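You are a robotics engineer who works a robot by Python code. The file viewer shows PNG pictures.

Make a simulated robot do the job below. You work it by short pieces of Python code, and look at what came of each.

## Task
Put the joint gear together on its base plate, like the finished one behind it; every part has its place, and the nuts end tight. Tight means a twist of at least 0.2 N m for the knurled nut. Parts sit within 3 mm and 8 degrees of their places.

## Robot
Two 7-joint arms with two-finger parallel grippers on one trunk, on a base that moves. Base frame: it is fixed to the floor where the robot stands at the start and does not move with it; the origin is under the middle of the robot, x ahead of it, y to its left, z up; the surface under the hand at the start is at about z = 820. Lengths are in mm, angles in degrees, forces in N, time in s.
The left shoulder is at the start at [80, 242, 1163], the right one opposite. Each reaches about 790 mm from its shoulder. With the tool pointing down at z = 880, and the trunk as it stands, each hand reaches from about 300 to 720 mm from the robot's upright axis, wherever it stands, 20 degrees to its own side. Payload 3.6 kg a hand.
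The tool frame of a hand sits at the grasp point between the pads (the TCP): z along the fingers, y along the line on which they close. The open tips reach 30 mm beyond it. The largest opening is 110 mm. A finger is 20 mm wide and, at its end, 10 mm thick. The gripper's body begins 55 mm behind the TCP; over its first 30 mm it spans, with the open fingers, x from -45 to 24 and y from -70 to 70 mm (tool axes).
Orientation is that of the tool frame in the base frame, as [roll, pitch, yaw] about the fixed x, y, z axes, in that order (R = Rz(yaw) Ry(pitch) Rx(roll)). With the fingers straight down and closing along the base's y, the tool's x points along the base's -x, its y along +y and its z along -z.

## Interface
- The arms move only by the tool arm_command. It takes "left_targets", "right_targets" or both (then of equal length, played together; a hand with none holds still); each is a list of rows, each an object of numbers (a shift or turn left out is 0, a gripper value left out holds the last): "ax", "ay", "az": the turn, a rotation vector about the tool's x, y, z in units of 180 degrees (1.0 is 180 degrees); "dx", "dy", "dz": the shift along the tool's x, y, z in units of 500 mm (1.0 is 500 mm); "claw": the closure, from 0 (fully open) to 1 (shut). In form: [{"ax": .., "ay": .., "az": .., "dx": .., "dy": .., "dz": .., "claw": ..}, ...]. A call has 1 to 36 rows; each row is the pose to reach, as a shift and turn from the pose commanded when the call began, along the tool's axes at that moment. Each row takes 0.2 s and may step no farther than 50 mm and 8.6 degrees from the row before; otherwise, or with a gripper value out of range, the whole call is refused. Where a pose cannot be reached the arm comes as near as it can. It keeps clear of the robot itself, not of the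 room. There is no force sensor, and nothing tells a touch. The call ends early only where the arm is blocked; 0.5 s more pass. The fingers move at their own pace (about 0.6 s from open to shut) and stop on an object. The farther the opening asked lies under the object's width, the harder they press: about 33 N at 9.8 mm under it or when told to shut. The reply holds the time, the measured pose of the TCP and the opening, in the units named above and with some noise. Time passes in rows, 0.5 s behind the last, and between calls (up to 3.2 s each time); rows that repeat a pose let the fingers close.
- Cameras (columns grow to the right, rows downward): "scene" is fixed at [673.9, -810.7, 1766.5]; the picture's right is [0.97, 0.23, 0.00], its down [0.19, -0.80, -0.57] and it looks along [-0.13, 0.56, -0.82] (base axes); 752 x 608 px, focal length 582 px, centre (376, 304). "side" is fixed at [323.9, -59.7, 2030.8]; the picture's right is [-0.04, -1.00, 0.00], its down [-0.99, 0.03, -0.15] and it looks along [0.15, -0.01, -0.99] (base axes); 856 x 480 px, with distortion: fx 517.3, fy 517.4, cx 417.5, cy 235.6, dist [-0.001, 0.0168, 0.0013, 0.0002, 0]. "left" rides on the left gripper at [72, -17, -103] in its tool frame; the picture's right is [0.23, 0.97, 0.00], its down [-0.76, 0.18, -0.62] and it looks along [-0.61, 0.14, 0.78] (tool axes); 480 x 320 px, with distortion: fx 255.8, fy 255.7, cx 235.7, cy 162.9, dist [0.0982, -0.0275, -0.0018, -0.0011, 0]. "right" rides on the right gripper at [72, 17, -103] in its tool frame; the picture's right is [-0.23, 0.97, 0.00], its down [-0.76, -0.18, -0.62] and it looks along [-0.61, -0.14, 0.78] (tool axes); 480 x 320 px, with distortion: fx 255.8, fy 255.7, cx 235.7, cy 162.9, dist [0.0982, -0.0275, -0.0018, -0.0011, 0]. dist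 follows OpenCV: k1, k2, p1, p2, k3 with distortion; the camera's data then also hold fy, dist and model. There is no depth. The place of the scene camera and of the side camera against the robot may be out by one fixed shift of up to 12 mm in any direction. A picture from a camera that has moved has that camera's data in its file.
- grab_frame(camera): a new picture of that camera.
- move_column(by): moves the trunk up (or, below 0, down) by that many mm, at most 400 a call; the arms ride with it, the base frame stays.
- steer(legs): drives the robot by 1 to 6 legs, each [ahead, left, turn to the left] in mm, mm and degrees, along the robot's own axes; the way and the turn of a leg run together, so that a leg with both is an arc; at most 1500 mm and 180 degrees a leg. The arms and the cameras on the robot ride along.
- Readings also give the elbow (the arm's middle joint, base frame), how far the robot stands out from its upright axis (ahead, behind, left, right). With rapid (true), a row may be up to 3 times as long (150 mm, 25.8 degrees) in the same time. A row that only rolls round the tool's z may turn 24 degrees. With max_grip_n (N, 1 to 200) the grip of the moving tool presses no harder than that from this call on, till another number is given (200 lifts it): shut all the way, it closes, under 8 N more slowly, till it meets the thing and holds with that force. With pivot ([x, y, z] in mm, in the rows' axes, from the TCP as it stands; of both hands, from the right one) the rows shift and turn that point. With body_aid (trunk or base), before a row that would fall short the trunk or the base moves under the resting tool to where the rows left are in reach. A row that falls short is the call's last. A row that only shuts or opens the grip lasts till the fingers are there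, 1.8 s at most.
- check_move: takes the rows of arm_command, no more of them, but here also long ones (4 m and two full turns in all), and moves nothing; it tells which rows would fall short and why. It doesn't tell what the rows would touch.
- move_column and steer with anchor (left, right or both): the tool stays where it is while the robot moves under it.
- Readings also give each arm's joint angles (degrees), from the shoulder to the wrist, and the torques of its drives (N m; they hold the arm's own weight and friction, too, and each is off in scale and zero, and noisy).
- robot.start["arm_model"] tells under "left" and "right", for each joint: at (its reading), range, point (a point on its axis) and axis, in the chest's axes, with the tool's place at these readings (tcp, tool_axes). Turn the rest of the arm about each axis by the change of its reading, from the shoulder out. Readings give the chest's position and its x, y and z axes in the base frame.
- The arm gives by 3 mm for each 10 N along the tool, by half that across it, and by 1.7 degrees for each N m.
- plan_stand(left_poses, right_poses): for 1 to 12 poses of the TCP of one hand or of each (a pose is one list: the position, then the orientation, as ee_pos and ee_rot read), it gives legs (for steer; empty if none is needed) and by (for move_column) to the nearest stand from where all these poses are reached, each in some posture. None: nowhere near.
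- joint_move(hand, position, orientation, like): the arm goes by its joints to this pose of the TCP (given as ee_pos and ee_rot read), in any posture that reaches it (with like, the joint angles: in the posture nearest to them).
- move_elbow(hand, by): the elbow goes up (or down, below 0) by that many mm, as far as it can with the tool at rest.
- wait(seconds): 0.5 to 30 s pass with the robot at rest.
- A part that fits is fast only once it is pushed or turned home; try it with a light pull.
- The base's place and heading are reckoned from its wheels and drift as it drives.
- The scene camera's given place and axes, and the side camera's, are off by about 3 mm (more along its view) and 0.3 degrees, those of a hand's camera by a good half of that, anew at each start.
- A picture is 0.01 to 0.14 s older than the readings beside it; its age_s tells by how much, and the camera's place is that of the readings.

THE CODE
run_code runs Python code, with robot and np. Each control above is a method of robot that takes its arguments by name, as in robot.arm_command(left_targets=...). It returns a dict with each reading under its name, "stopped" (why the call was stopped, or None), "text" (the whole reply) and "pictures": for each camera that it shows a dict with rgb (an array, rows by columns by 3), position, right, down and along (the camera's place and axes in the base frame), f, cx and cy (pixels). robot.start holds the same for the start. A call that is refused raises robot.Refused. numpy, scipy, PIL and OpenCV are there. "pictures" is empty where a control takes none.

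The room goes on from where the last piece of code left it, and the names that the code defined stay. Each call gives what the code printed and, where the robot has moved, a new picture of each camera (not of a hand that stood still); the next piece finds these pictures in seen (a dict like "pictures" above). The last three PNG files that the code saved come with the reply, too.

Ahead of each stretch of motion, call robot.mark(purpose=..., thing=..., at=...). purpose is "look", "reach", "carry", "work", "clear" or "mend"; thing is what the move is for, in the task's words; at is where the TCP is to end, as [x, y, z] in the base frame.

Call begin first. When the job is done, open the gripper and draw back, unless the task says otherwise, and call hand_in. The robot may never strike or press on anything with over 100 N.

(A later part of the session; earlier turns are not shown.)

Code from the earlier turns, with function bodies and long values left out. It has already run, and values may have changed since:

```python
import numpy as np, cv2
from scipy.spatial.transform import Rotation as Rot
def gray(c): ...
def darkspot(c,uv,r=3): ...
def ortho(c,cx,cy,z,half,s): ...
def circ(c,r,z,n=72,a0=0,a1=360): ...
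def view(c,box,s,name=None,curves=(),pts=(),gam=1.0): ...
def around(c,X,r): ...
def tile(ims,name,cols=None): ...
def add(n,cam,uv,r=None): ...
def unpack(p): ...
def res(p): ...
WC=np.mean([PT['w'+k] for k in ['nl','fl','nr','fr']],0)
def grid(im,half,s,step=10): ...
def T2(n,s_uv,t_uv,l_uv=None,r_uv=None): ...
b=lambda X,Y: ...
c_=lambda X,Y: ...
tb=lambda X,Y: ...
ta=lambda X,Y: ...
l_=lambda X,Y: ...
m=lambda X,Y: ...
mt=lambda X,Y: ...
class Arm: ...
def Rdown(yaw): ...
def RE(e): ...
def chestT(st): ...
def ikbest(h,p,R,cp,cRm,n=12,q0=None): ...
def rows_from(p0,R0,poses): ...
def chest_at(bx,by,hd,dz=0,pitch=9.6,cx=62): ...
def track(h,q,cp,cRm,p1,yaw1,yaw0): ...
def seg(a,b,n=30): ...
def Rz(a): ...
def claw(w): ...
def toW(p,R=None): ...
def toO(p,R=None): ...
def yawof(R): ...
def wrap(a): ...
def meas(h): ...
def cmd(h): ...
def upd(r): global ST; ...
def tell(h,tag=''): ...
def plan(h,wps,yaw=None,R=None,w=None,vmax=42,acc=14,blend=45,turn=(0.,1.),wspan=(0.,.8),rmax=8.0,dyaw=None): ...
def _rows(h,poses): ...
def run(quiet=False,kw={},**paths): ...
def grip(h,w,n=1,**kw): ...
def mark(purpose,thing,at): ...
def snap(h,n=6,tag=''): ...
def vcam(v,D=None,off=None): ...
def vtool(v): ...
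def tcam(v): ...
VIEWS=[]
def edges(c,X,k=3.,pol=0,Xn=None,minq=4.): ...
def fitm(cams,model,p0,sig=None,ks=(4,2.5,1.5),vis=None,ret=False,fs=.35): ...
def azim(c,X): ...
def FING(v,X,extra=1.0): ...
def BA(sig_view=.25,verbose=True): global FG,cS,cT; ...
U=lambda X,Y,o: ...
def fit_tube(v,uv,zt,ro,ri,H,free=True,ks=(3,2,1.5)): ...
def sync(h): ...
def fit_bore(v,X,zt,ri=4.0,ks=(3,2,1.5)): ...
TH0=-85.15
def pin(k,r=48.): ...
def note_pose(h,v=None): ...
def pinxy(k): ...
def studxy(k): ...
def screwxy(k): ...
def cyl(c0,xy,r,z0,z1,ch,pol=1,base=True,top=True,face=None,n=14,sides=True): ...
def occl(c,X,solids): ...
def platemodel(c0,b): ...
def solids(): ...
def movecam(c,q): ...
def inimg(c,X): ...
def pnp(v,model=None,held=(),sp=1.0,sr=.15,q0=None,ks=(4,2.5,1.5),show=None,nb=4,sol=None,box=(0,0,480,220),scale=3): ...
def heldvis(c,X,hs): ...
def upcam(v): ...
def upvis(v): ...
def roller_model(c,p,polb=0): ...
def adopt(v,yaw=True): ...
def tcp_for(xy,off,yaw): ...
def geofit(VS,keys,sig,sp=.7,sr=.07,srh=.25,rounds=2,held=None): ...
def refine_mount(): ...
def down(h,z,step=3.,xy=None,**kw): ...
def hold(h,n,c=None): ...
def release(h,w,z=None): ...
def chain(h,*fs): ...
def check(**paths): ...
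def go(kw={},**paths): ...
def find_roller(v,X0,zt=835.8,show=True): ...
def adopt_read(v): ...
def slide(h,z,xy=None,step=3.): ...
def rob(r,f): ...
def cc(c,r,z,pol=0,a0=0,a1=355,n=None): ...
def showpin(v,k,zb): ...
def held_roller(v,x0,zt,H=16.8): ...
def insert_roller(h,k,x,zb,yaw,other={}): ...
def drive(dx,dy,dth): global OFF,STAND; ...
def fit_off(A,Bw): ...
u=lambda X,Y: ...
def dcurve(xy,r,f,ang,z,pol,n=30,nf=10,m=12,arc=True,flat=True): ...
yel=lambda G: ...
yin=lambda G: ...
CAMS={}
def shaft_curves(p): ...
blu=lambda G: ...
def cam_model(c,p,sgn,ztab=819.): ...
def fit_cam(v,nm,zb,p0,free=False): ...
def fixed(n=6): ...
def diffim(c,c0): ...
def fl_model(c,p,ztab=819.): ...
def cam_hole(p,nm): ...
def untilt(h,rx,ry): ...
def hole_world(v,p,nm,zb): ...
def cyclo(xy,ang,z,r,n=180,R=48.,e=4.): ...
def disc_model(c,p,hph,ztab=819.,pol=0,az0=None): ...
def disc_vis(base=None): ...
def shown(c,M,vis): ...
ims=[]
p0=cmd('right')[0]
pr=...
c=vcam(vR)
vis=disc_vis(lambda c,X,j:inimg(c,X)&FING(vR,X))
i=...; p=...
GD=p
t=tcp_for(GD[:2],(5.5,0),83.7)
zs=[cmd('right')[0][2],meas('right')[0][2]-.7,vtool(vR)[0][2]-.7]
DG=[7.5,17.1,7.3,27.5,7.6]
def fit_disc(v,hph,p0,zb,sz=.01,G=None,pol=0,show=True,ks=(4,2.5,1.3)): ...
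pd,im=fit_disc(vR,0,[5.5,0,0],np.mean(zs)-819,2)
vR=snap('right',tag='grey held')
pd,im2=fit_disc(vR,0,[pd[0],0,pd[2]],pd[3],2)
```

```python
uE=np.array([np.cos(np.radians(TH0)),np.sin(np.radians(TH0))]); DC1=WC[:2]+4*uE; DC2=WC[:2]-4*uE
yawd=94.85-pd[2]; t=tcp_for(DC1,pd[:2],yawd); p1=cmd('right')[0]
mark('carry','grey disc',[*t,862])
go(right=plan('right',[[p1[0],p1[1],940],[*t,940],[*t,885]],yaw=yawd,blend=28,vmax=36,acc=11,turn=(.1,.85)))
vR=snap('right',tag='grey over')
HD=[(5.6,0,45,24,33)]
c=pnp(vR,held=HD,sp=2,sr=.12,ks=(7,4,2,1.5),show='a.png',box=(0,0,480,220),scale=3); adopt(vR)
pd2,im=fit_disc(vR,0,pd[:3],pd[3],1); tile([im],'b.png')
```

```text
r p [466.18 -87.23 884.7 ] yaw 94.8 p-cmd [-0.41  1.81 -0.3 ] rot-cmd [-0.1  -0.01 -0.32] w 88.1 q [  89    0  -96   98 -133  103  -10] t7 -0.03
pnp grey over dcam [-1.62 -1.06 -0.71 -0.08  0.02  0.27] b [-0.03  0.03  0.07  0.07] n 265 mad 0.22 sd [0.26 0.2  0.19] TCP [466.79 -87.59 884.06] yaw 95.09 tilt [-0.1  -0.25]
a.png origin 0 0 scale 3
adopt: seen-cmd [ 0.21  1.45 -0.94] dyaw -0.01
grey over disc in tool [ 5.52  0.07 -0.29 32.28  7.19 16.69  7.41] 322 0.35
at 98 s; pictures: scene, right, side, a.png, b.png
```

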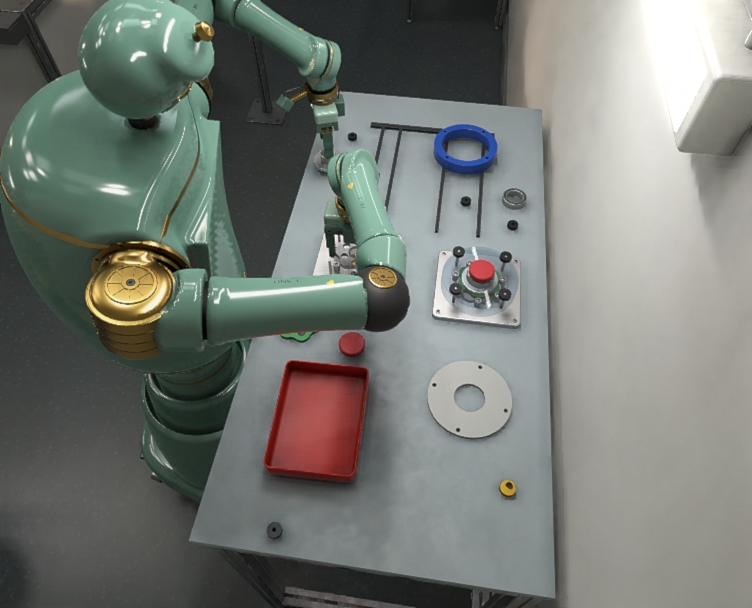

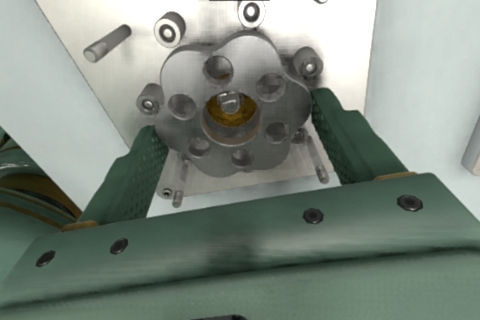

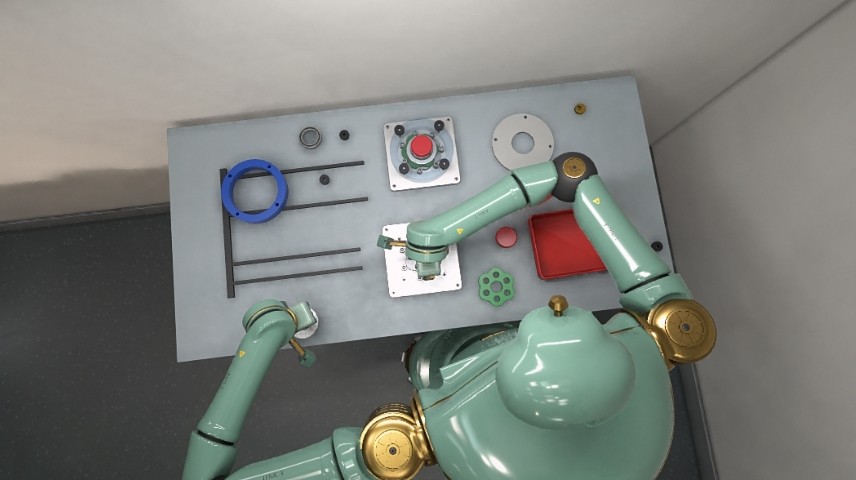

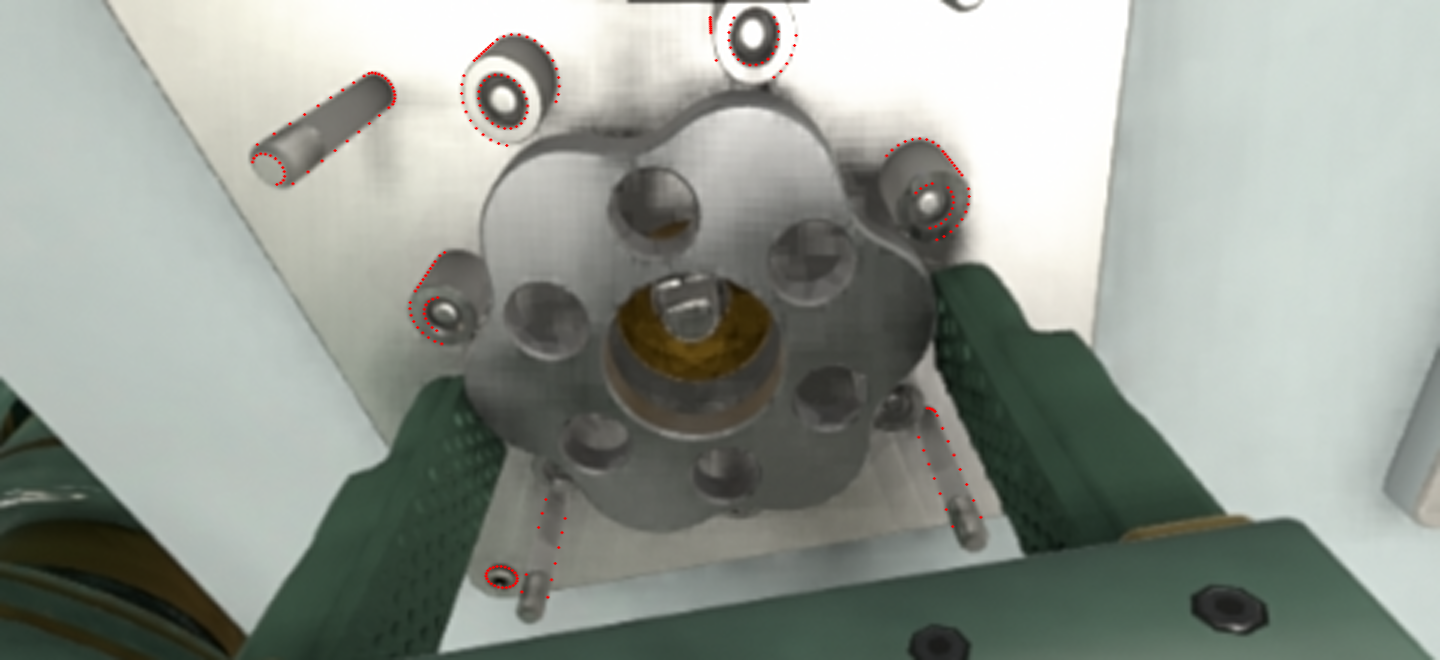

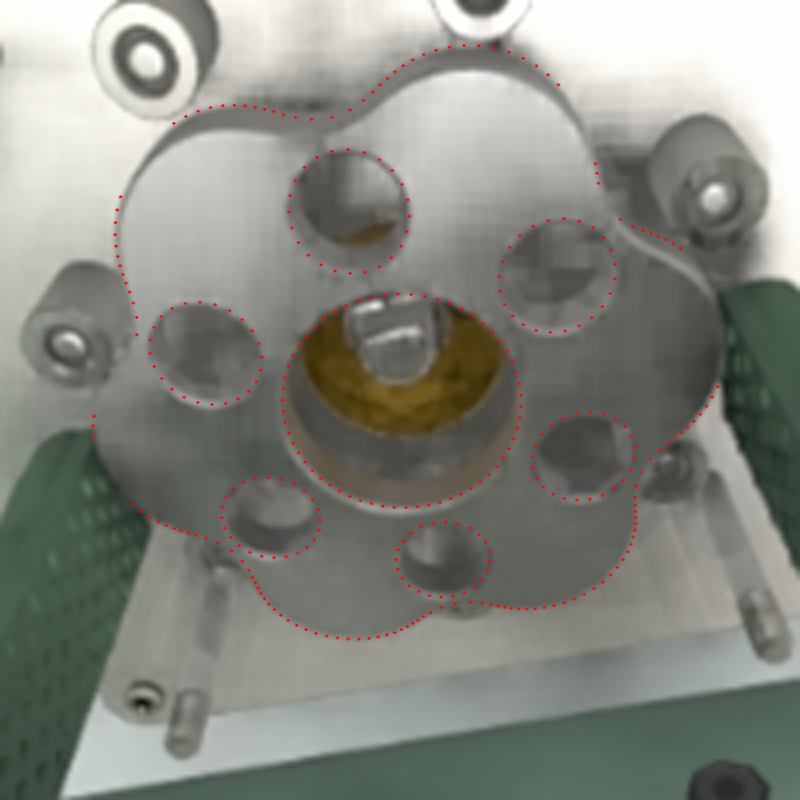

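```python
zb=32.3; yawd=95.12; t=tcp_for(DC1,(5.55,0.03),yawd)
run(right=plan('right',[[*t,880.8]],yaw=yawd,vmax=2,acc=2))
vR=snap('right',tag='grey over2'); c=pnp(vR,held=HD,sp=1.5,sr=.12); e=vR['tool'][0]-cmd('right')[0]; adopt(vR)
assert np.hypot(*e[:2])<1.1
run(right=chain('right',lambda:plan('right',[[*t,879.8]],yaw=yawd,vmax=2,acc=2),lambda:slide('right',875.5,t,1.5)))
vR=snap('right',tag='grey in rollers'); c=pnp(vR,held=HD,sp=1.5,sr=.12); e=vR['tool'][0]-cmd('right')[0]; print(e)
pd2,im=fit_disc(vR,0,pd[:3],zb,1); tile([im],'b.png')
```

```text
r p [466.18 -88.83 881.5 ] yaw 94.9 p-cmd [-0.43  0.18  0.7 ] rot-cmd [-0.1  -0.01 -0.24] w 88.1 q [  89    0  -96   98 -133  103  -10] t7 -0.12
pnp grey over2 dcam [-1.62 -0.21 -1.44 -0.12  0.06  0.17] b [-0.04  0.01  0.06  0.06] n 273 mad 0.25 sd [0.25 0.19 0.2 ] TCP [466.53 -89.51 881.61] yaw 95.08 tilt [-0.13 -0.23]
adopt: seen-cmd [-0.08 -0.5   0.81] dyaw -0.04
 r p [466.78 -88.44 876.4 ] yaw 94.8 p-cmd [0.17 0.58 0.9 ] rot-cmd [-0.21  0.08 -0.34] w 88.1 q [  88    0  -97   97 -134  102  -10] t7 -0.09
pnp grey in rollers dcam [-0.27  0.29 -0.96 -0.09  0.01  0.27] b [-0.04  0.03  0.14  0.07] n 289 mad 0.26 sd [0.24 0.18 0.17] TCP [466.5  -88.9  876.01] yaw 95.13 tilt [-0.21 -0.38]
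[-0.11  0.12  0.51]
grey in rollers disc in tool [ 6.6  -0.31 -0.61 30.86  8.11 17.37  7.3 ] 275 0.39
at 100 s; pictures: scene, right, side, b.png
```

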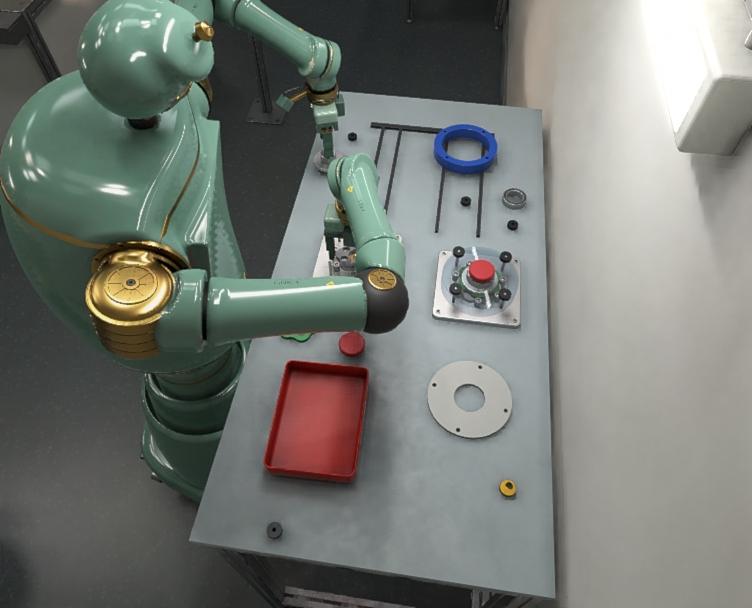

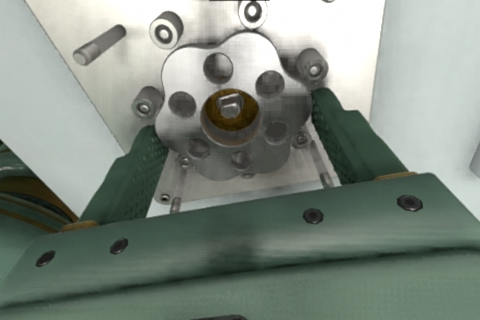

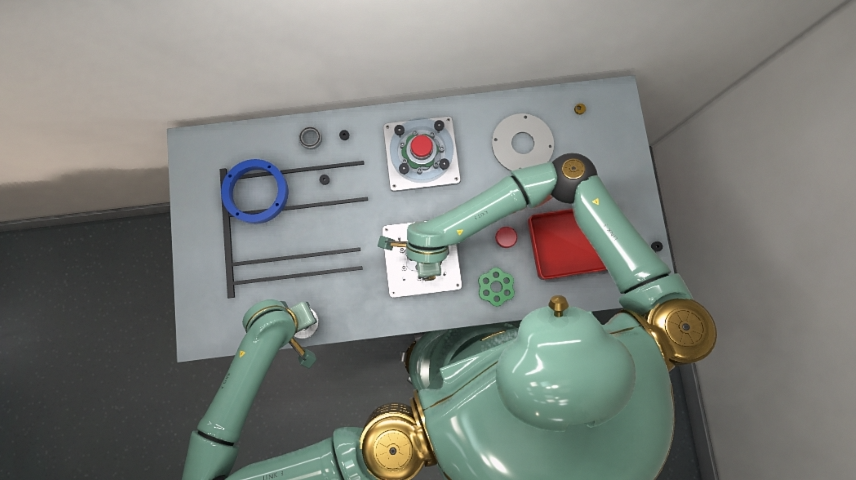

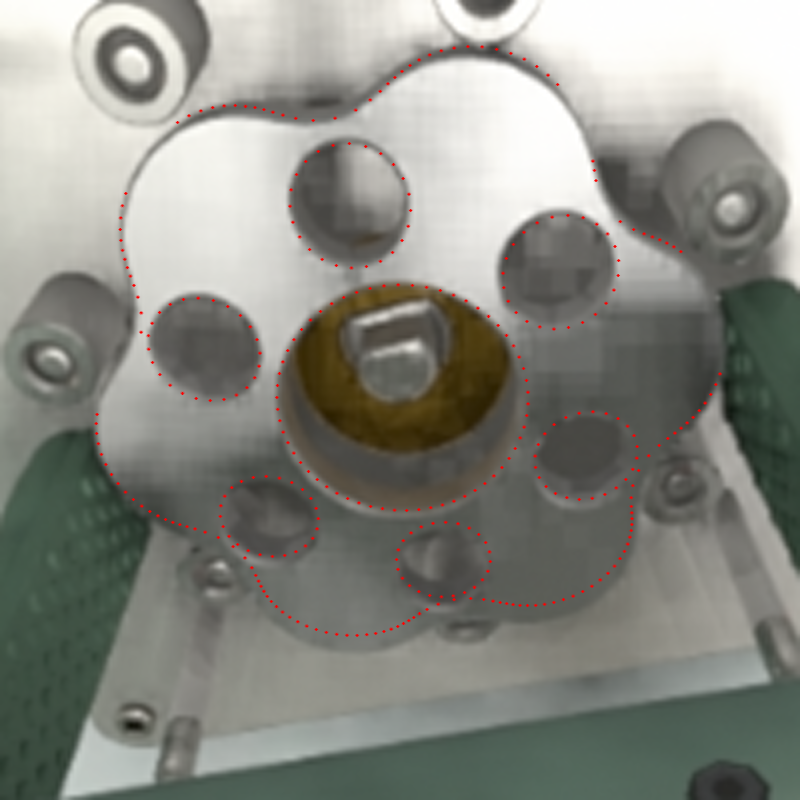

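```python
def pose6(M,c0,t,rx,ry):
    Q=Rot.from_rotvec(np.radians([rx,ry,0])).as_matrix(); return [((X-c0)@Q.T+c0+t,(Xn-c0)@Q.T+c0+t,pol) for X,Xn,pol in M]
def fit_disc6(v,hph,p0,G=None,ks=(4,2.5,1.3),pol=0,sig=(3,1,3,1.,8,8)):
    c=upcam(v); G=DG if G is None else G; b=upvis(v); vis=disc_vis(lambda c,X,j:inimg(c,X)&b(c,X,j,1.))
    M=lambda p:pose6(disc_model(c,[p[0],p[1],p[2],*G],hph,-p[3],pol),np.array([p[0],p[1],-p[3]+G[4]/2]),np.zeros(3),p[4],p[5])
    p,i=fitm([c],M,p0,sig,ks,vis=vis,ret=True); print(v['tag'],'disc in tool',p,i['n'],round(i['mad'],2))
    return p,view(c,around(c,[p[0],p[1],-p[3]+6],100),4,None,shown(c,M(p),vis),gam=.8)
DG=[7.2,17.05,7.25,27.5,7.6]
vh=[v for v in VIEWS if v['tag']=='grey held'][0]; vo=[v for v in VIEWS if v['tag']=='grey over2'][0]
fit_disc6(vh,0,[5.55,0,-.25,32.3,0,0]); fit_disc6(vo,0,[5.55,0,-.25,32.3,0,0])
p6,im=fit_disc6(vR,0,[5.55,0,-.25,32.3,0,5])
c=vR['cam']; cv=[(circ(pinxy(k),r,846.8,30),(0,255,255)) for k in range(7) for r in (6.5,2)]
tile([im,view(c,around(c,[*DC1,848],100),4,None,cv,gam=.8)],'a.png'); view(c,(170,135,320,200),9,'b.png',cv,gam=.8)
```

```text
grey held disc in tool [ 5.5  -0.   -0.31 32.53  0.3   0.12] 342 0.31
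grey over2 disc in tool [ 5.54  0.03 -0.38 32.29  0.2  -0.32] 317 0.42
grey in rollers disc in tool [ 5.36  0.16 -0.13 32.86 -0.11  6.87] 319 0.39
b.png origin 170 135 scale 9
at 100 s; pictures: a.png, b.png
```

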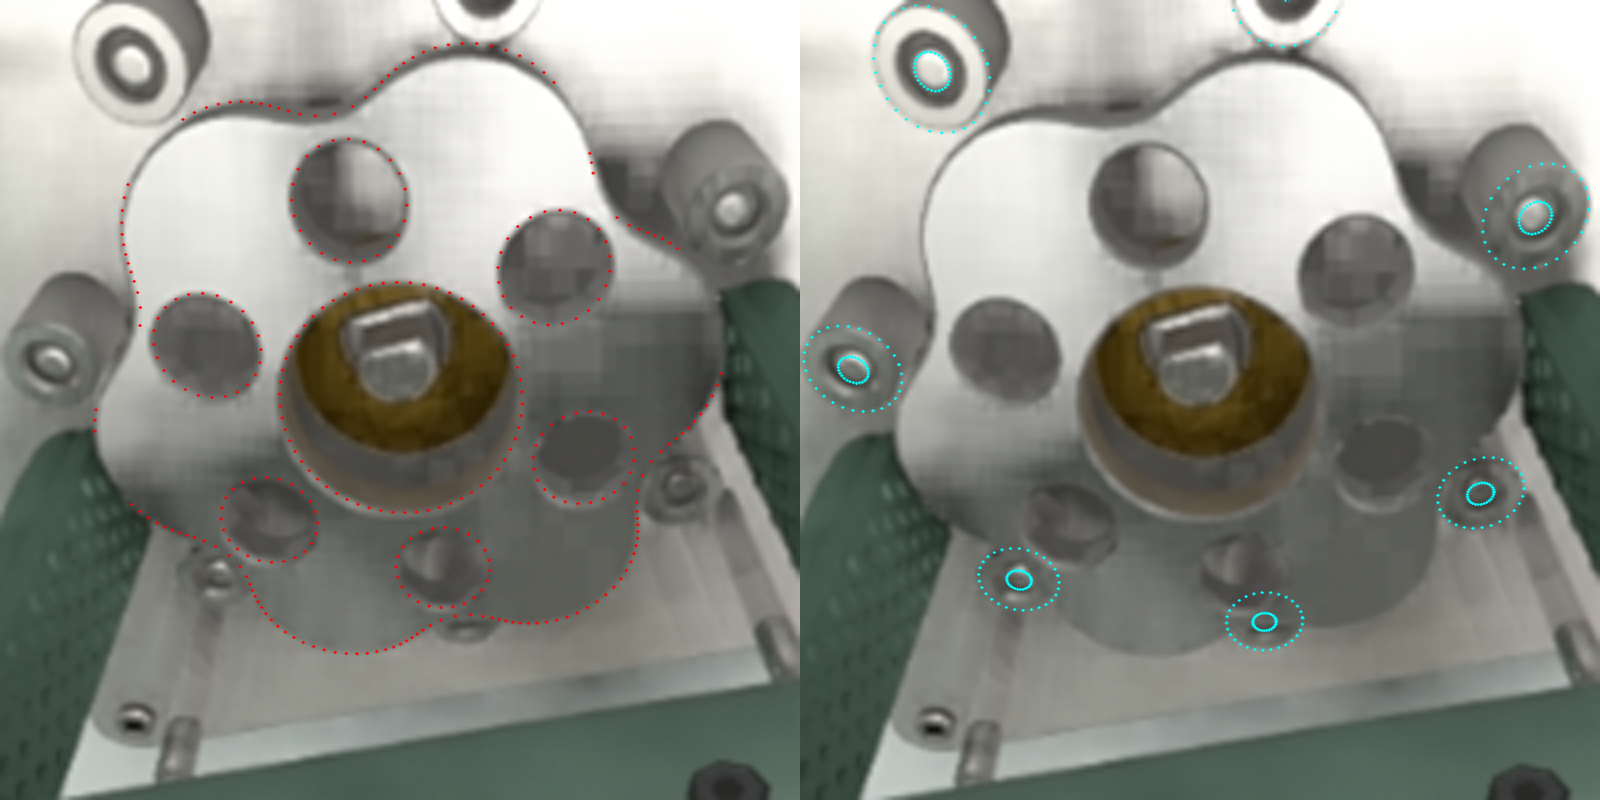

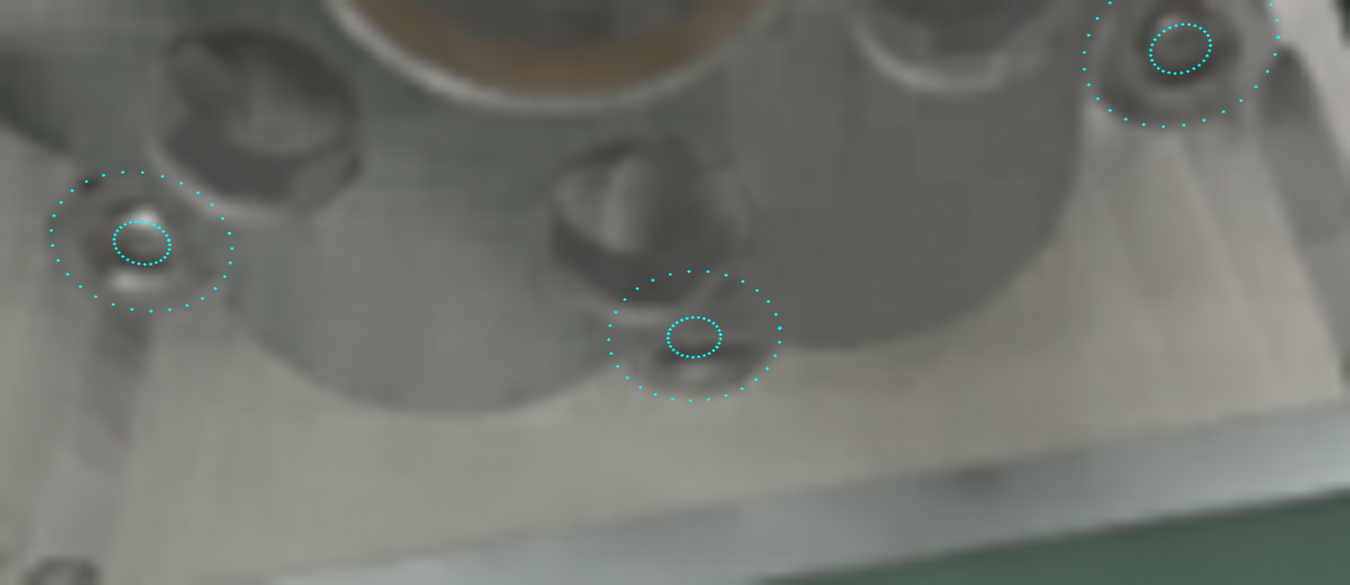

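```python
mark('mend','grey disc',[*t,862])
t2=t-0.85*uE; R_=cmd('right')[1]
run(right=[(np.array([*t2,875.6]),R_,None)]*2+[(np.array([*t2,z]),R_,None) for z in (874.5,873.2)])
vR=snap('right',tag='grey shifted'); c=pnp(vR,held=HD,sp=1.5,sr=.12); e=vR['tool'][0]-cmd('right')[0]; print(e)
p6,im=fit_disc6(vR,0,p6); tile([im],'a.png')
```

```text
r p [466.38 -88.24 874.1 ] yaw 94.8 p-cmd [-0.16 -0.07  0.9 ] rot-cmd [-0.11  0.09 -0.34] w 88.1 q [  88    0  -97   97 -134  102  -10] t7 -0.11
pnp grey shifted dcam [-1.36 -1.09 -1.21 -0.1   0.06  0.31] b [-0.02  0.04  0.1   0.1 ] n 305 mad 0.27 sd [0.24 0.18 0.17] TCP [466.6  -88.34 872.77] yaw 95.18 tilt [-0.19 -0.24]
[ 0.06 -0.17 -0.43]
grey shifted disc in tool [ 5.23  0.21 -0.19 33.2  -0.06  7.11] 313 0.39
at 102 s; pictures: scene, right, side, a.png
```

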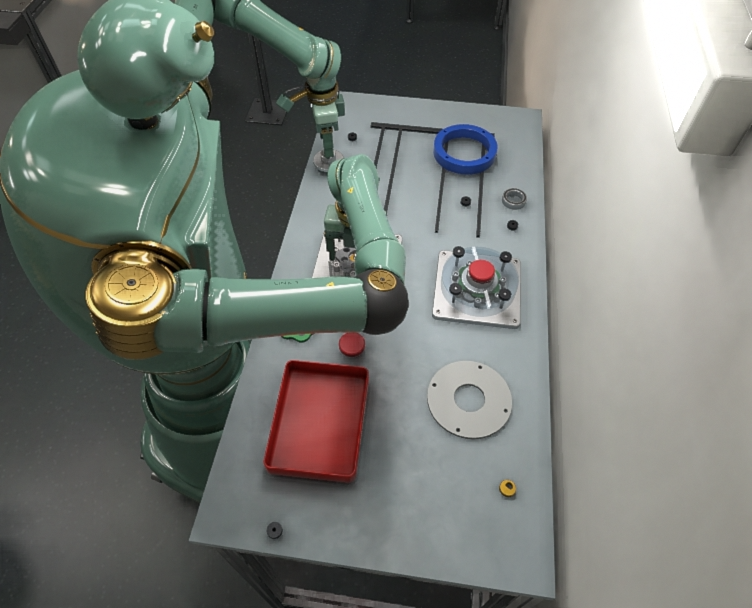

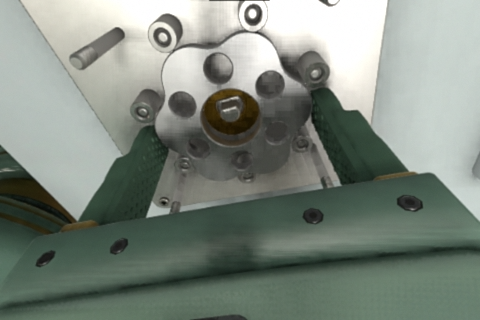

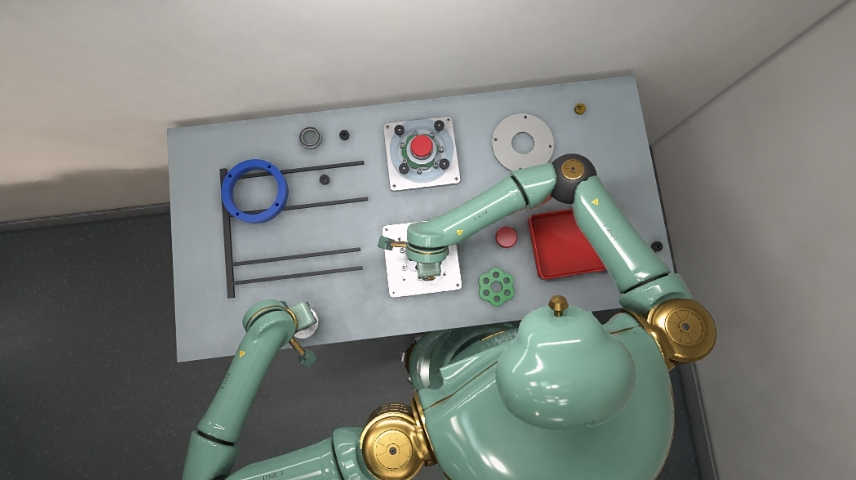

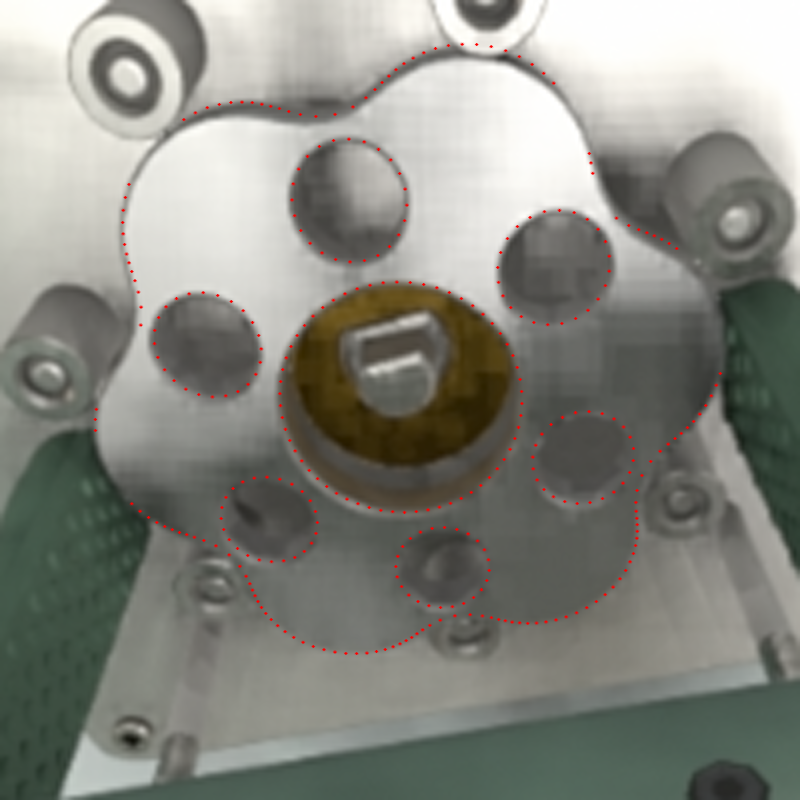

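```python
mark('carry','grey disc',[*t2,862])
down('right',866.5,1.7)
vR=snap('right',tag='grey lower'); c=pnp(vR,held=HD,sp=1.5,sr=.12); e=vR['tool'][0]-cmd('right')[0]; print(e)
p6,im=fit_disc6(vR,0,p6,ks=(6,4,2.5,1.3)); ims=[im]
if e[2]<1.5 and p6[5]<9:
    down('right',860.3,1.7)
    vR=snap('right',tag='grey seated'); c=pnp(vR,held=HD,sp=1.5,sr=.12); e=vR['tool'][0]-cmd('right')[0]; print(e)
    p6,im=fit_disc6(vR,0,[5.5,0,-.2,32.3,0,0],ks=(6,4,2.5,1.3)); ims.append(im)
tile(ims,'a.png')
```

```text
r p [464.78 -87.43 867.4 ] yaw 94.9 p-cmd [-1.75  0.74  0.9 ] rot-cmd [-0.    0.   -0.24] w 88.1 q [  87    0  -98   97 -134  101  -10] t7 -0.09
pnp grey lower dcam [-1.54 -0.03 -0.54 -0.04  0.08  0.29] b [-0.04  0.02  0.07  0.12] n 384 mad 0.31 sd [0.22 0.15 0.15] TCP [466.43 -88.42 866.69] yaw 95.15 tilt [-0.16 -0.21]
[-0.1  -0.25  0.19]
grey lower disc in tool [ 5.5   0.05  0.06 32.84 -0.3   6.48] 318 0.36
 r p [465.98 -88.33 863.  ] yaw 95.3 p-cmd [-0.56 -0.17  2.7 ] rot-cmd [0.1  0.01 0.16] w 88.1 q [  87    0  -98   97 -134  100  -10] t7 -0.13
pnp grey seated dcam [-1.01 -0.83 -0.27 -0.1   0.08  0.26] b [-0.03  0.05  0.08  0.09] n 365 mad 0.34 sd [0.22 0.16 0.15] TCP [466.42 -88.51 862.2 ] yaw 95.60 tilt [-0.22  0.01]
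[-0.12 -0.34  1.9 ]
grey seated disc in tool [ 5.46  0.17 -0.08 33.   -0.38  0.73] 317 0.37
at 104 s; pictures: scene, right, side, a.png
```

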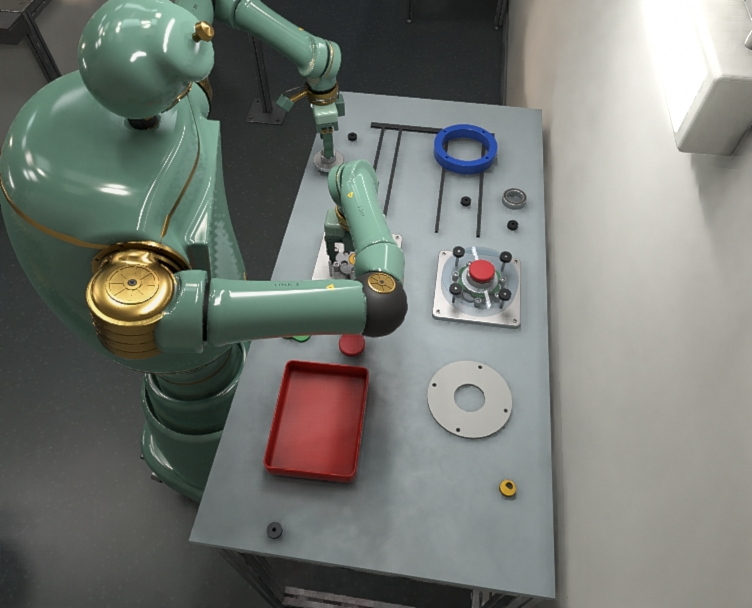

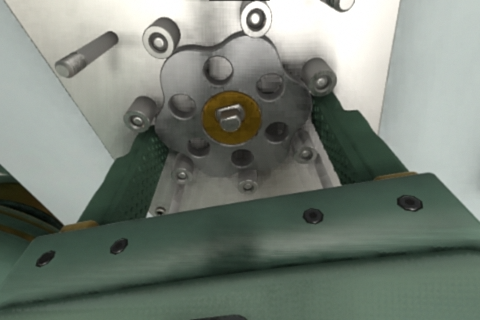

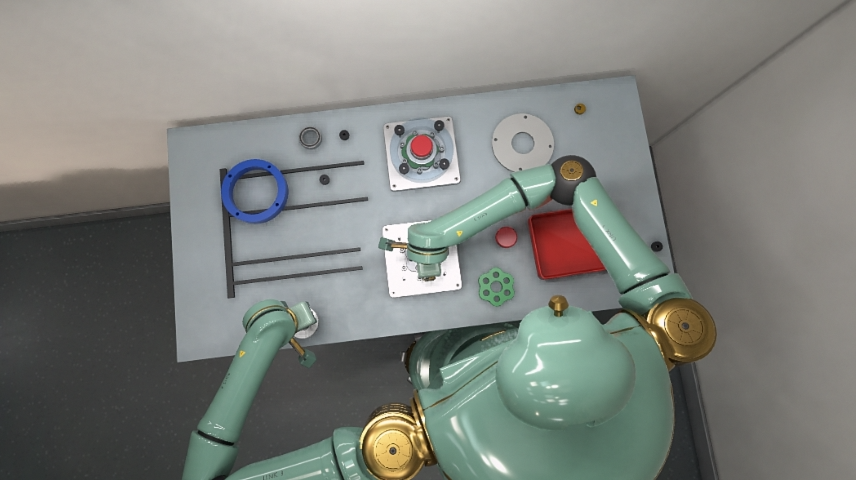

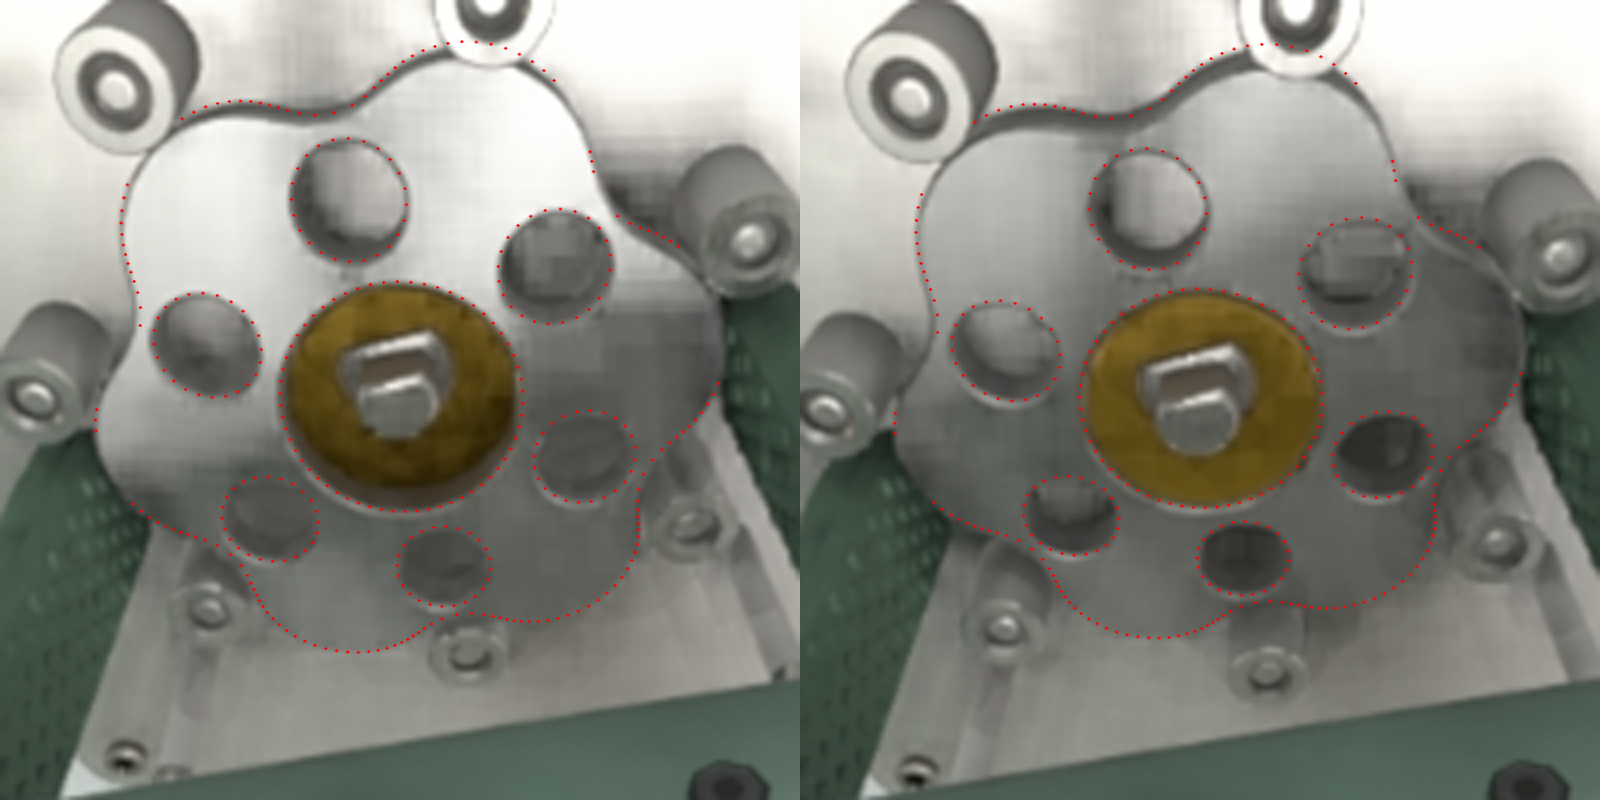

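```python
vGreySeat=vR; K2=CAMS['small'][:2]; p0=cmd('right')[0]
mark('clear','grey disc',[p0[0],p0[1],930])
pr=chain('right',lambda:release('right',97,862.4),lambda:plan('right',[[p0[0],p0[1],945],[K2[0]-8,K2[1]+8,935],[*K2,884]],yaw=155,w=42,wspan=(.2,.7),blend=35,turn=(.15,.9)))
mark('reach','small cam',[*K2,851])
go(right=pr)
vR=snap('right',tag='cam2 hover'); c=vcam(vR)
p,i=fitm([c],lambda p:cam_model(c,p,1),CAMS['small'],[9,9,15,2,2,2,2,2],(6,4,3,2,1.5),ret=True); print(p,i['n'],round(i['mad'],2)); CAMS['small']=p
view(c,around(c,[p[0],p[1],824],34),8,'a.png',[m[0] for m in cam_model(c,p,1)],gam=.7)
s1,t1=fixed(); view(s1,(315,225,400,290),10,'b.png')
```

```text
r p [ 816.45 -480.68  883.9 ] yaw 155.2 p-cmd [-0.02 -0.04 -0.1 ] rot-cmd [0.08 0.18 0.18] w 42.0 q [ 100   49 -108   66 -108   87 -146] t7 -0.04
[ 816.29 -479.61 -114.37   13.3     3.67    5.79    4.18    7.35] 84 0.1
a.png origin 201 67 scale 8
b.png origin 315 225 scale 10
at 108 s; pictures: scene, right, side, a.png, b.png
```

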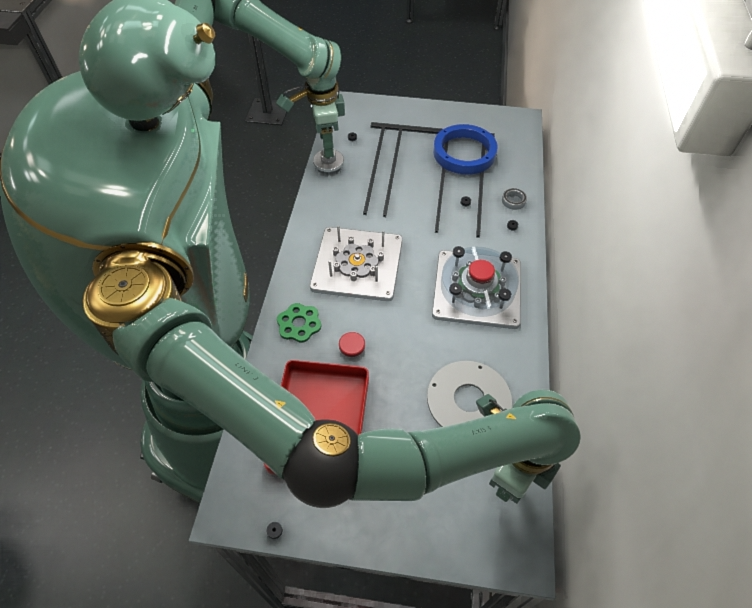

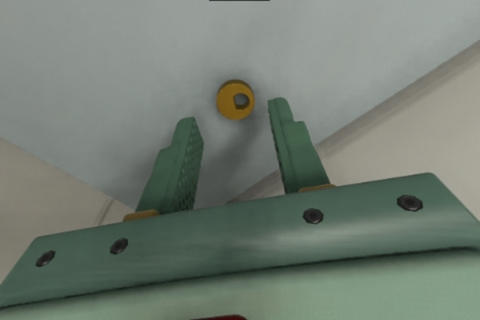

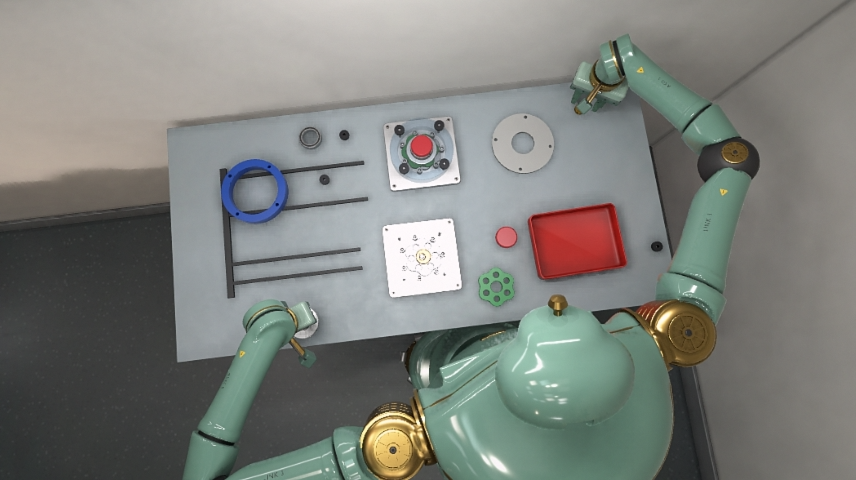

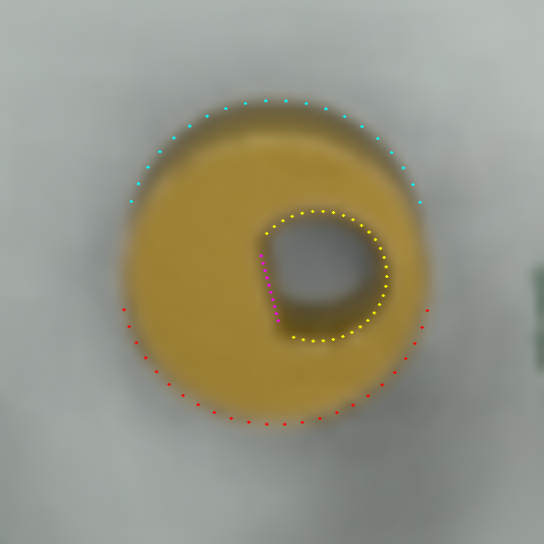

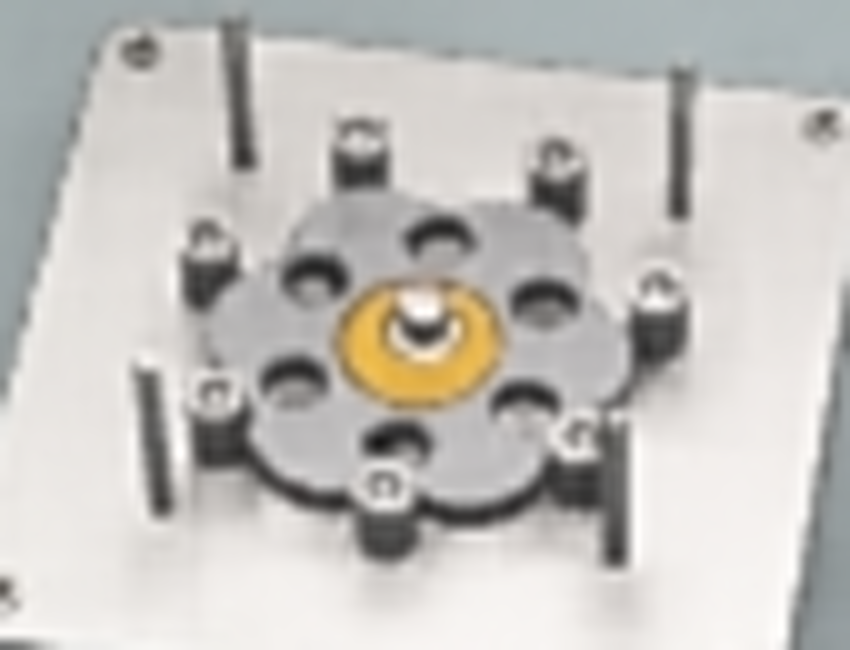

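```python
adopt_read(vR); K=CAMS['small']
run(right=plan('right',[[K[0],K[1],868],[K[0],K[1],850.7]],yaw=155,vmax=14,acc=8))
vR=snap('right',tag='cam2 low'); zs=[cmd('right')[0][2],meas('right')[0][2]-.7,vtool(vR)[0][2]-.7]
ps,i1=fit_cam(vR,'small',np.mean(zs)-818.6,[0,0,90],True); CAMS['small'][3:]=ps[3:]
assert abs(ps[1])<3 and abs(ps[0])<3
grip('right',0); zs.append(meas('right')[0][2]-.7); zbR=np.mean(zs)-818.6; print(zs,zbR)
vR=snap('right',tag='cam2 held'); ps2,i2=fit_cam(vR,'small',zbR,[ps[0],0,ps[2]]); tile([i1,i2],'a.png')
```

```text
r p [ 818.25 -478.88  851.9 ] yaw 155.2 p-cmd [1.96 0.73 1.2 ] rot-cmd [-0.05  0.13  0.18] w 42.0 q [  95   47 -108   63 -107   84 -146] t7 -0.05
cam2 low small [ 0.61  0.6  89.51 13.22  3.78  5.7   4.16  7.58] 84 0.14
 r p [ 818.15 -478.58  852.1 ] yaw 155.2 p-cmd [1.86 1.03 1.4 ] rot-cmd [-0.05  0.13  0.18] w 24.8 q [  95   47 -108   63 -107   84 -146] t7 -0.08
[np.float64(850.6999999999998), np.float64(851.1999999999998), np.float64(851.1091565022981), np.float64(851.3999999999999)] 32.50228912557429
cam2 held small [ 0.99  0.29 86.17 13.09  3.77  5.7   4.17  7.55] 75 0.16
at 110 s; pictures: scene, right, side, a.png
```

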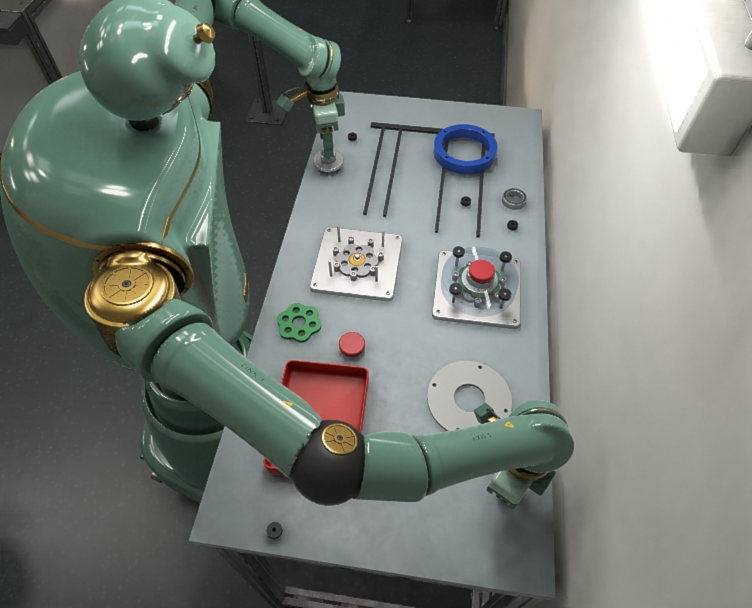

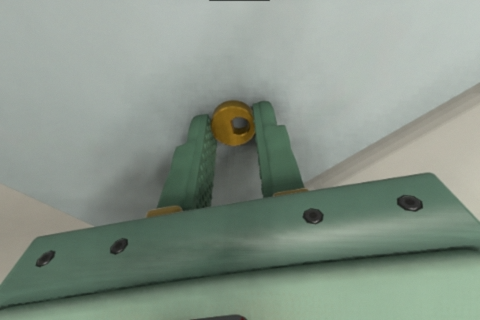

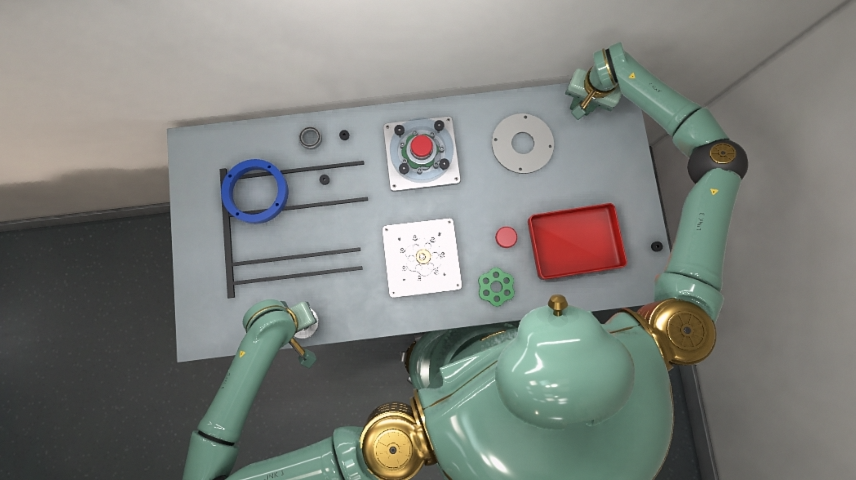

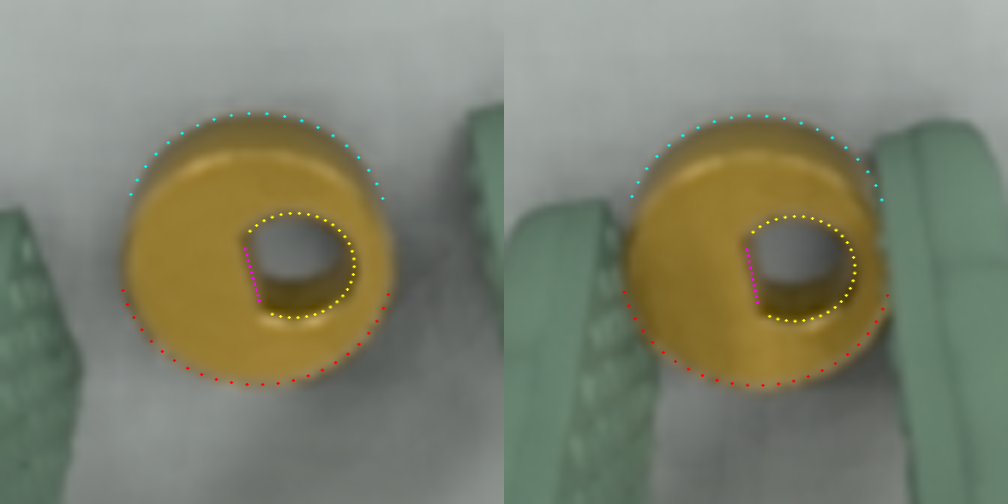

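```python
def fit_hole(v,ztop,p0,pol=yel):
    c=upcam(v); M=lambda p:dcurve(p[:2],p[3],p[4],p[2],ztop,pol,m=14,n=40,nf=14)
    p,i=fitm([c],M,p0,[3,3,10,.5,.5],(2.5,1.5,1.2),ret=True); print(v['tag'],'hole',p,i['n'],round(i['mad'],2)); return p
vlow=[v for v in VIEWS if v['tag']=='cam2 low'][0]
fit_hole(vlow,-zbR+7.5,[.6,-3.2,89,5.7,4.16]); ph=fit_hole(vR,-zbR+7.5,[.8,-3.5,88,5.7,4.16])
yaws=94.85-ph[2]; t=tcp_for(WC,ph[:2],yaws); p1=cmd('right')[0]; print(yaws,t)
mark('carry','small cam',[*t,870])
go(right=plan('right',[[p1[0]-2,p1[1],935],[*t,945],[*t,885.5]],yaw=yaws,blend=30,turn=(.06,.9)))
vR=snap('right',tag='cam2 over'); HC=[(1,0,14,24,33)]
ROLBASE=False
c=pnp(vR,held=HC,sp=2,sr=.12,ks=(7,4,2,1.5),show='a.png',box=(0,0,480,220),scale=3); adopt(vR)
ph2=fit_hole(vR,-zbR+7.5,ph)
```

```text
cam2 low hole [ 0.49 -3.17 88.11  5.7   4.19] 54 0.1
cam2 held hole [ 0.72 -3.39 86.47  5.71  4.09] 54 0.06
8.379410402228771 [464.54 -76.26]
 r p [465.31 -75.43 886.9 ] yaw 8.3 p-cmd [0.77 0.82 1.4 ] rot-cmd [-0.   0.  -0.1] w 24.8 q [  83   -1  -90   95 -144  113   69] t7 -0.12
pnp cam2 over dcam [-1.41  0.16  0.24 -0.07  0.04  0.15] b [-0.04  0.06  0.08  0.  ] n 224 mad 0.20 sd [0.18 0.23 0.15] TCP [465.67 -77.16 886.5 ] yaw 8.56 tilt [-0.1   0.03]
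a.png origin 0 0 scale 3
adopt: seen-cmd [ 1.13 -0.91  1.  ] dyaw 0.18
cam2 over hole [ 0.64 -3.58 89.44  5.85  4.1 ] 45 0.18
at 115 s; pictures: scene, right, side, a.png
```

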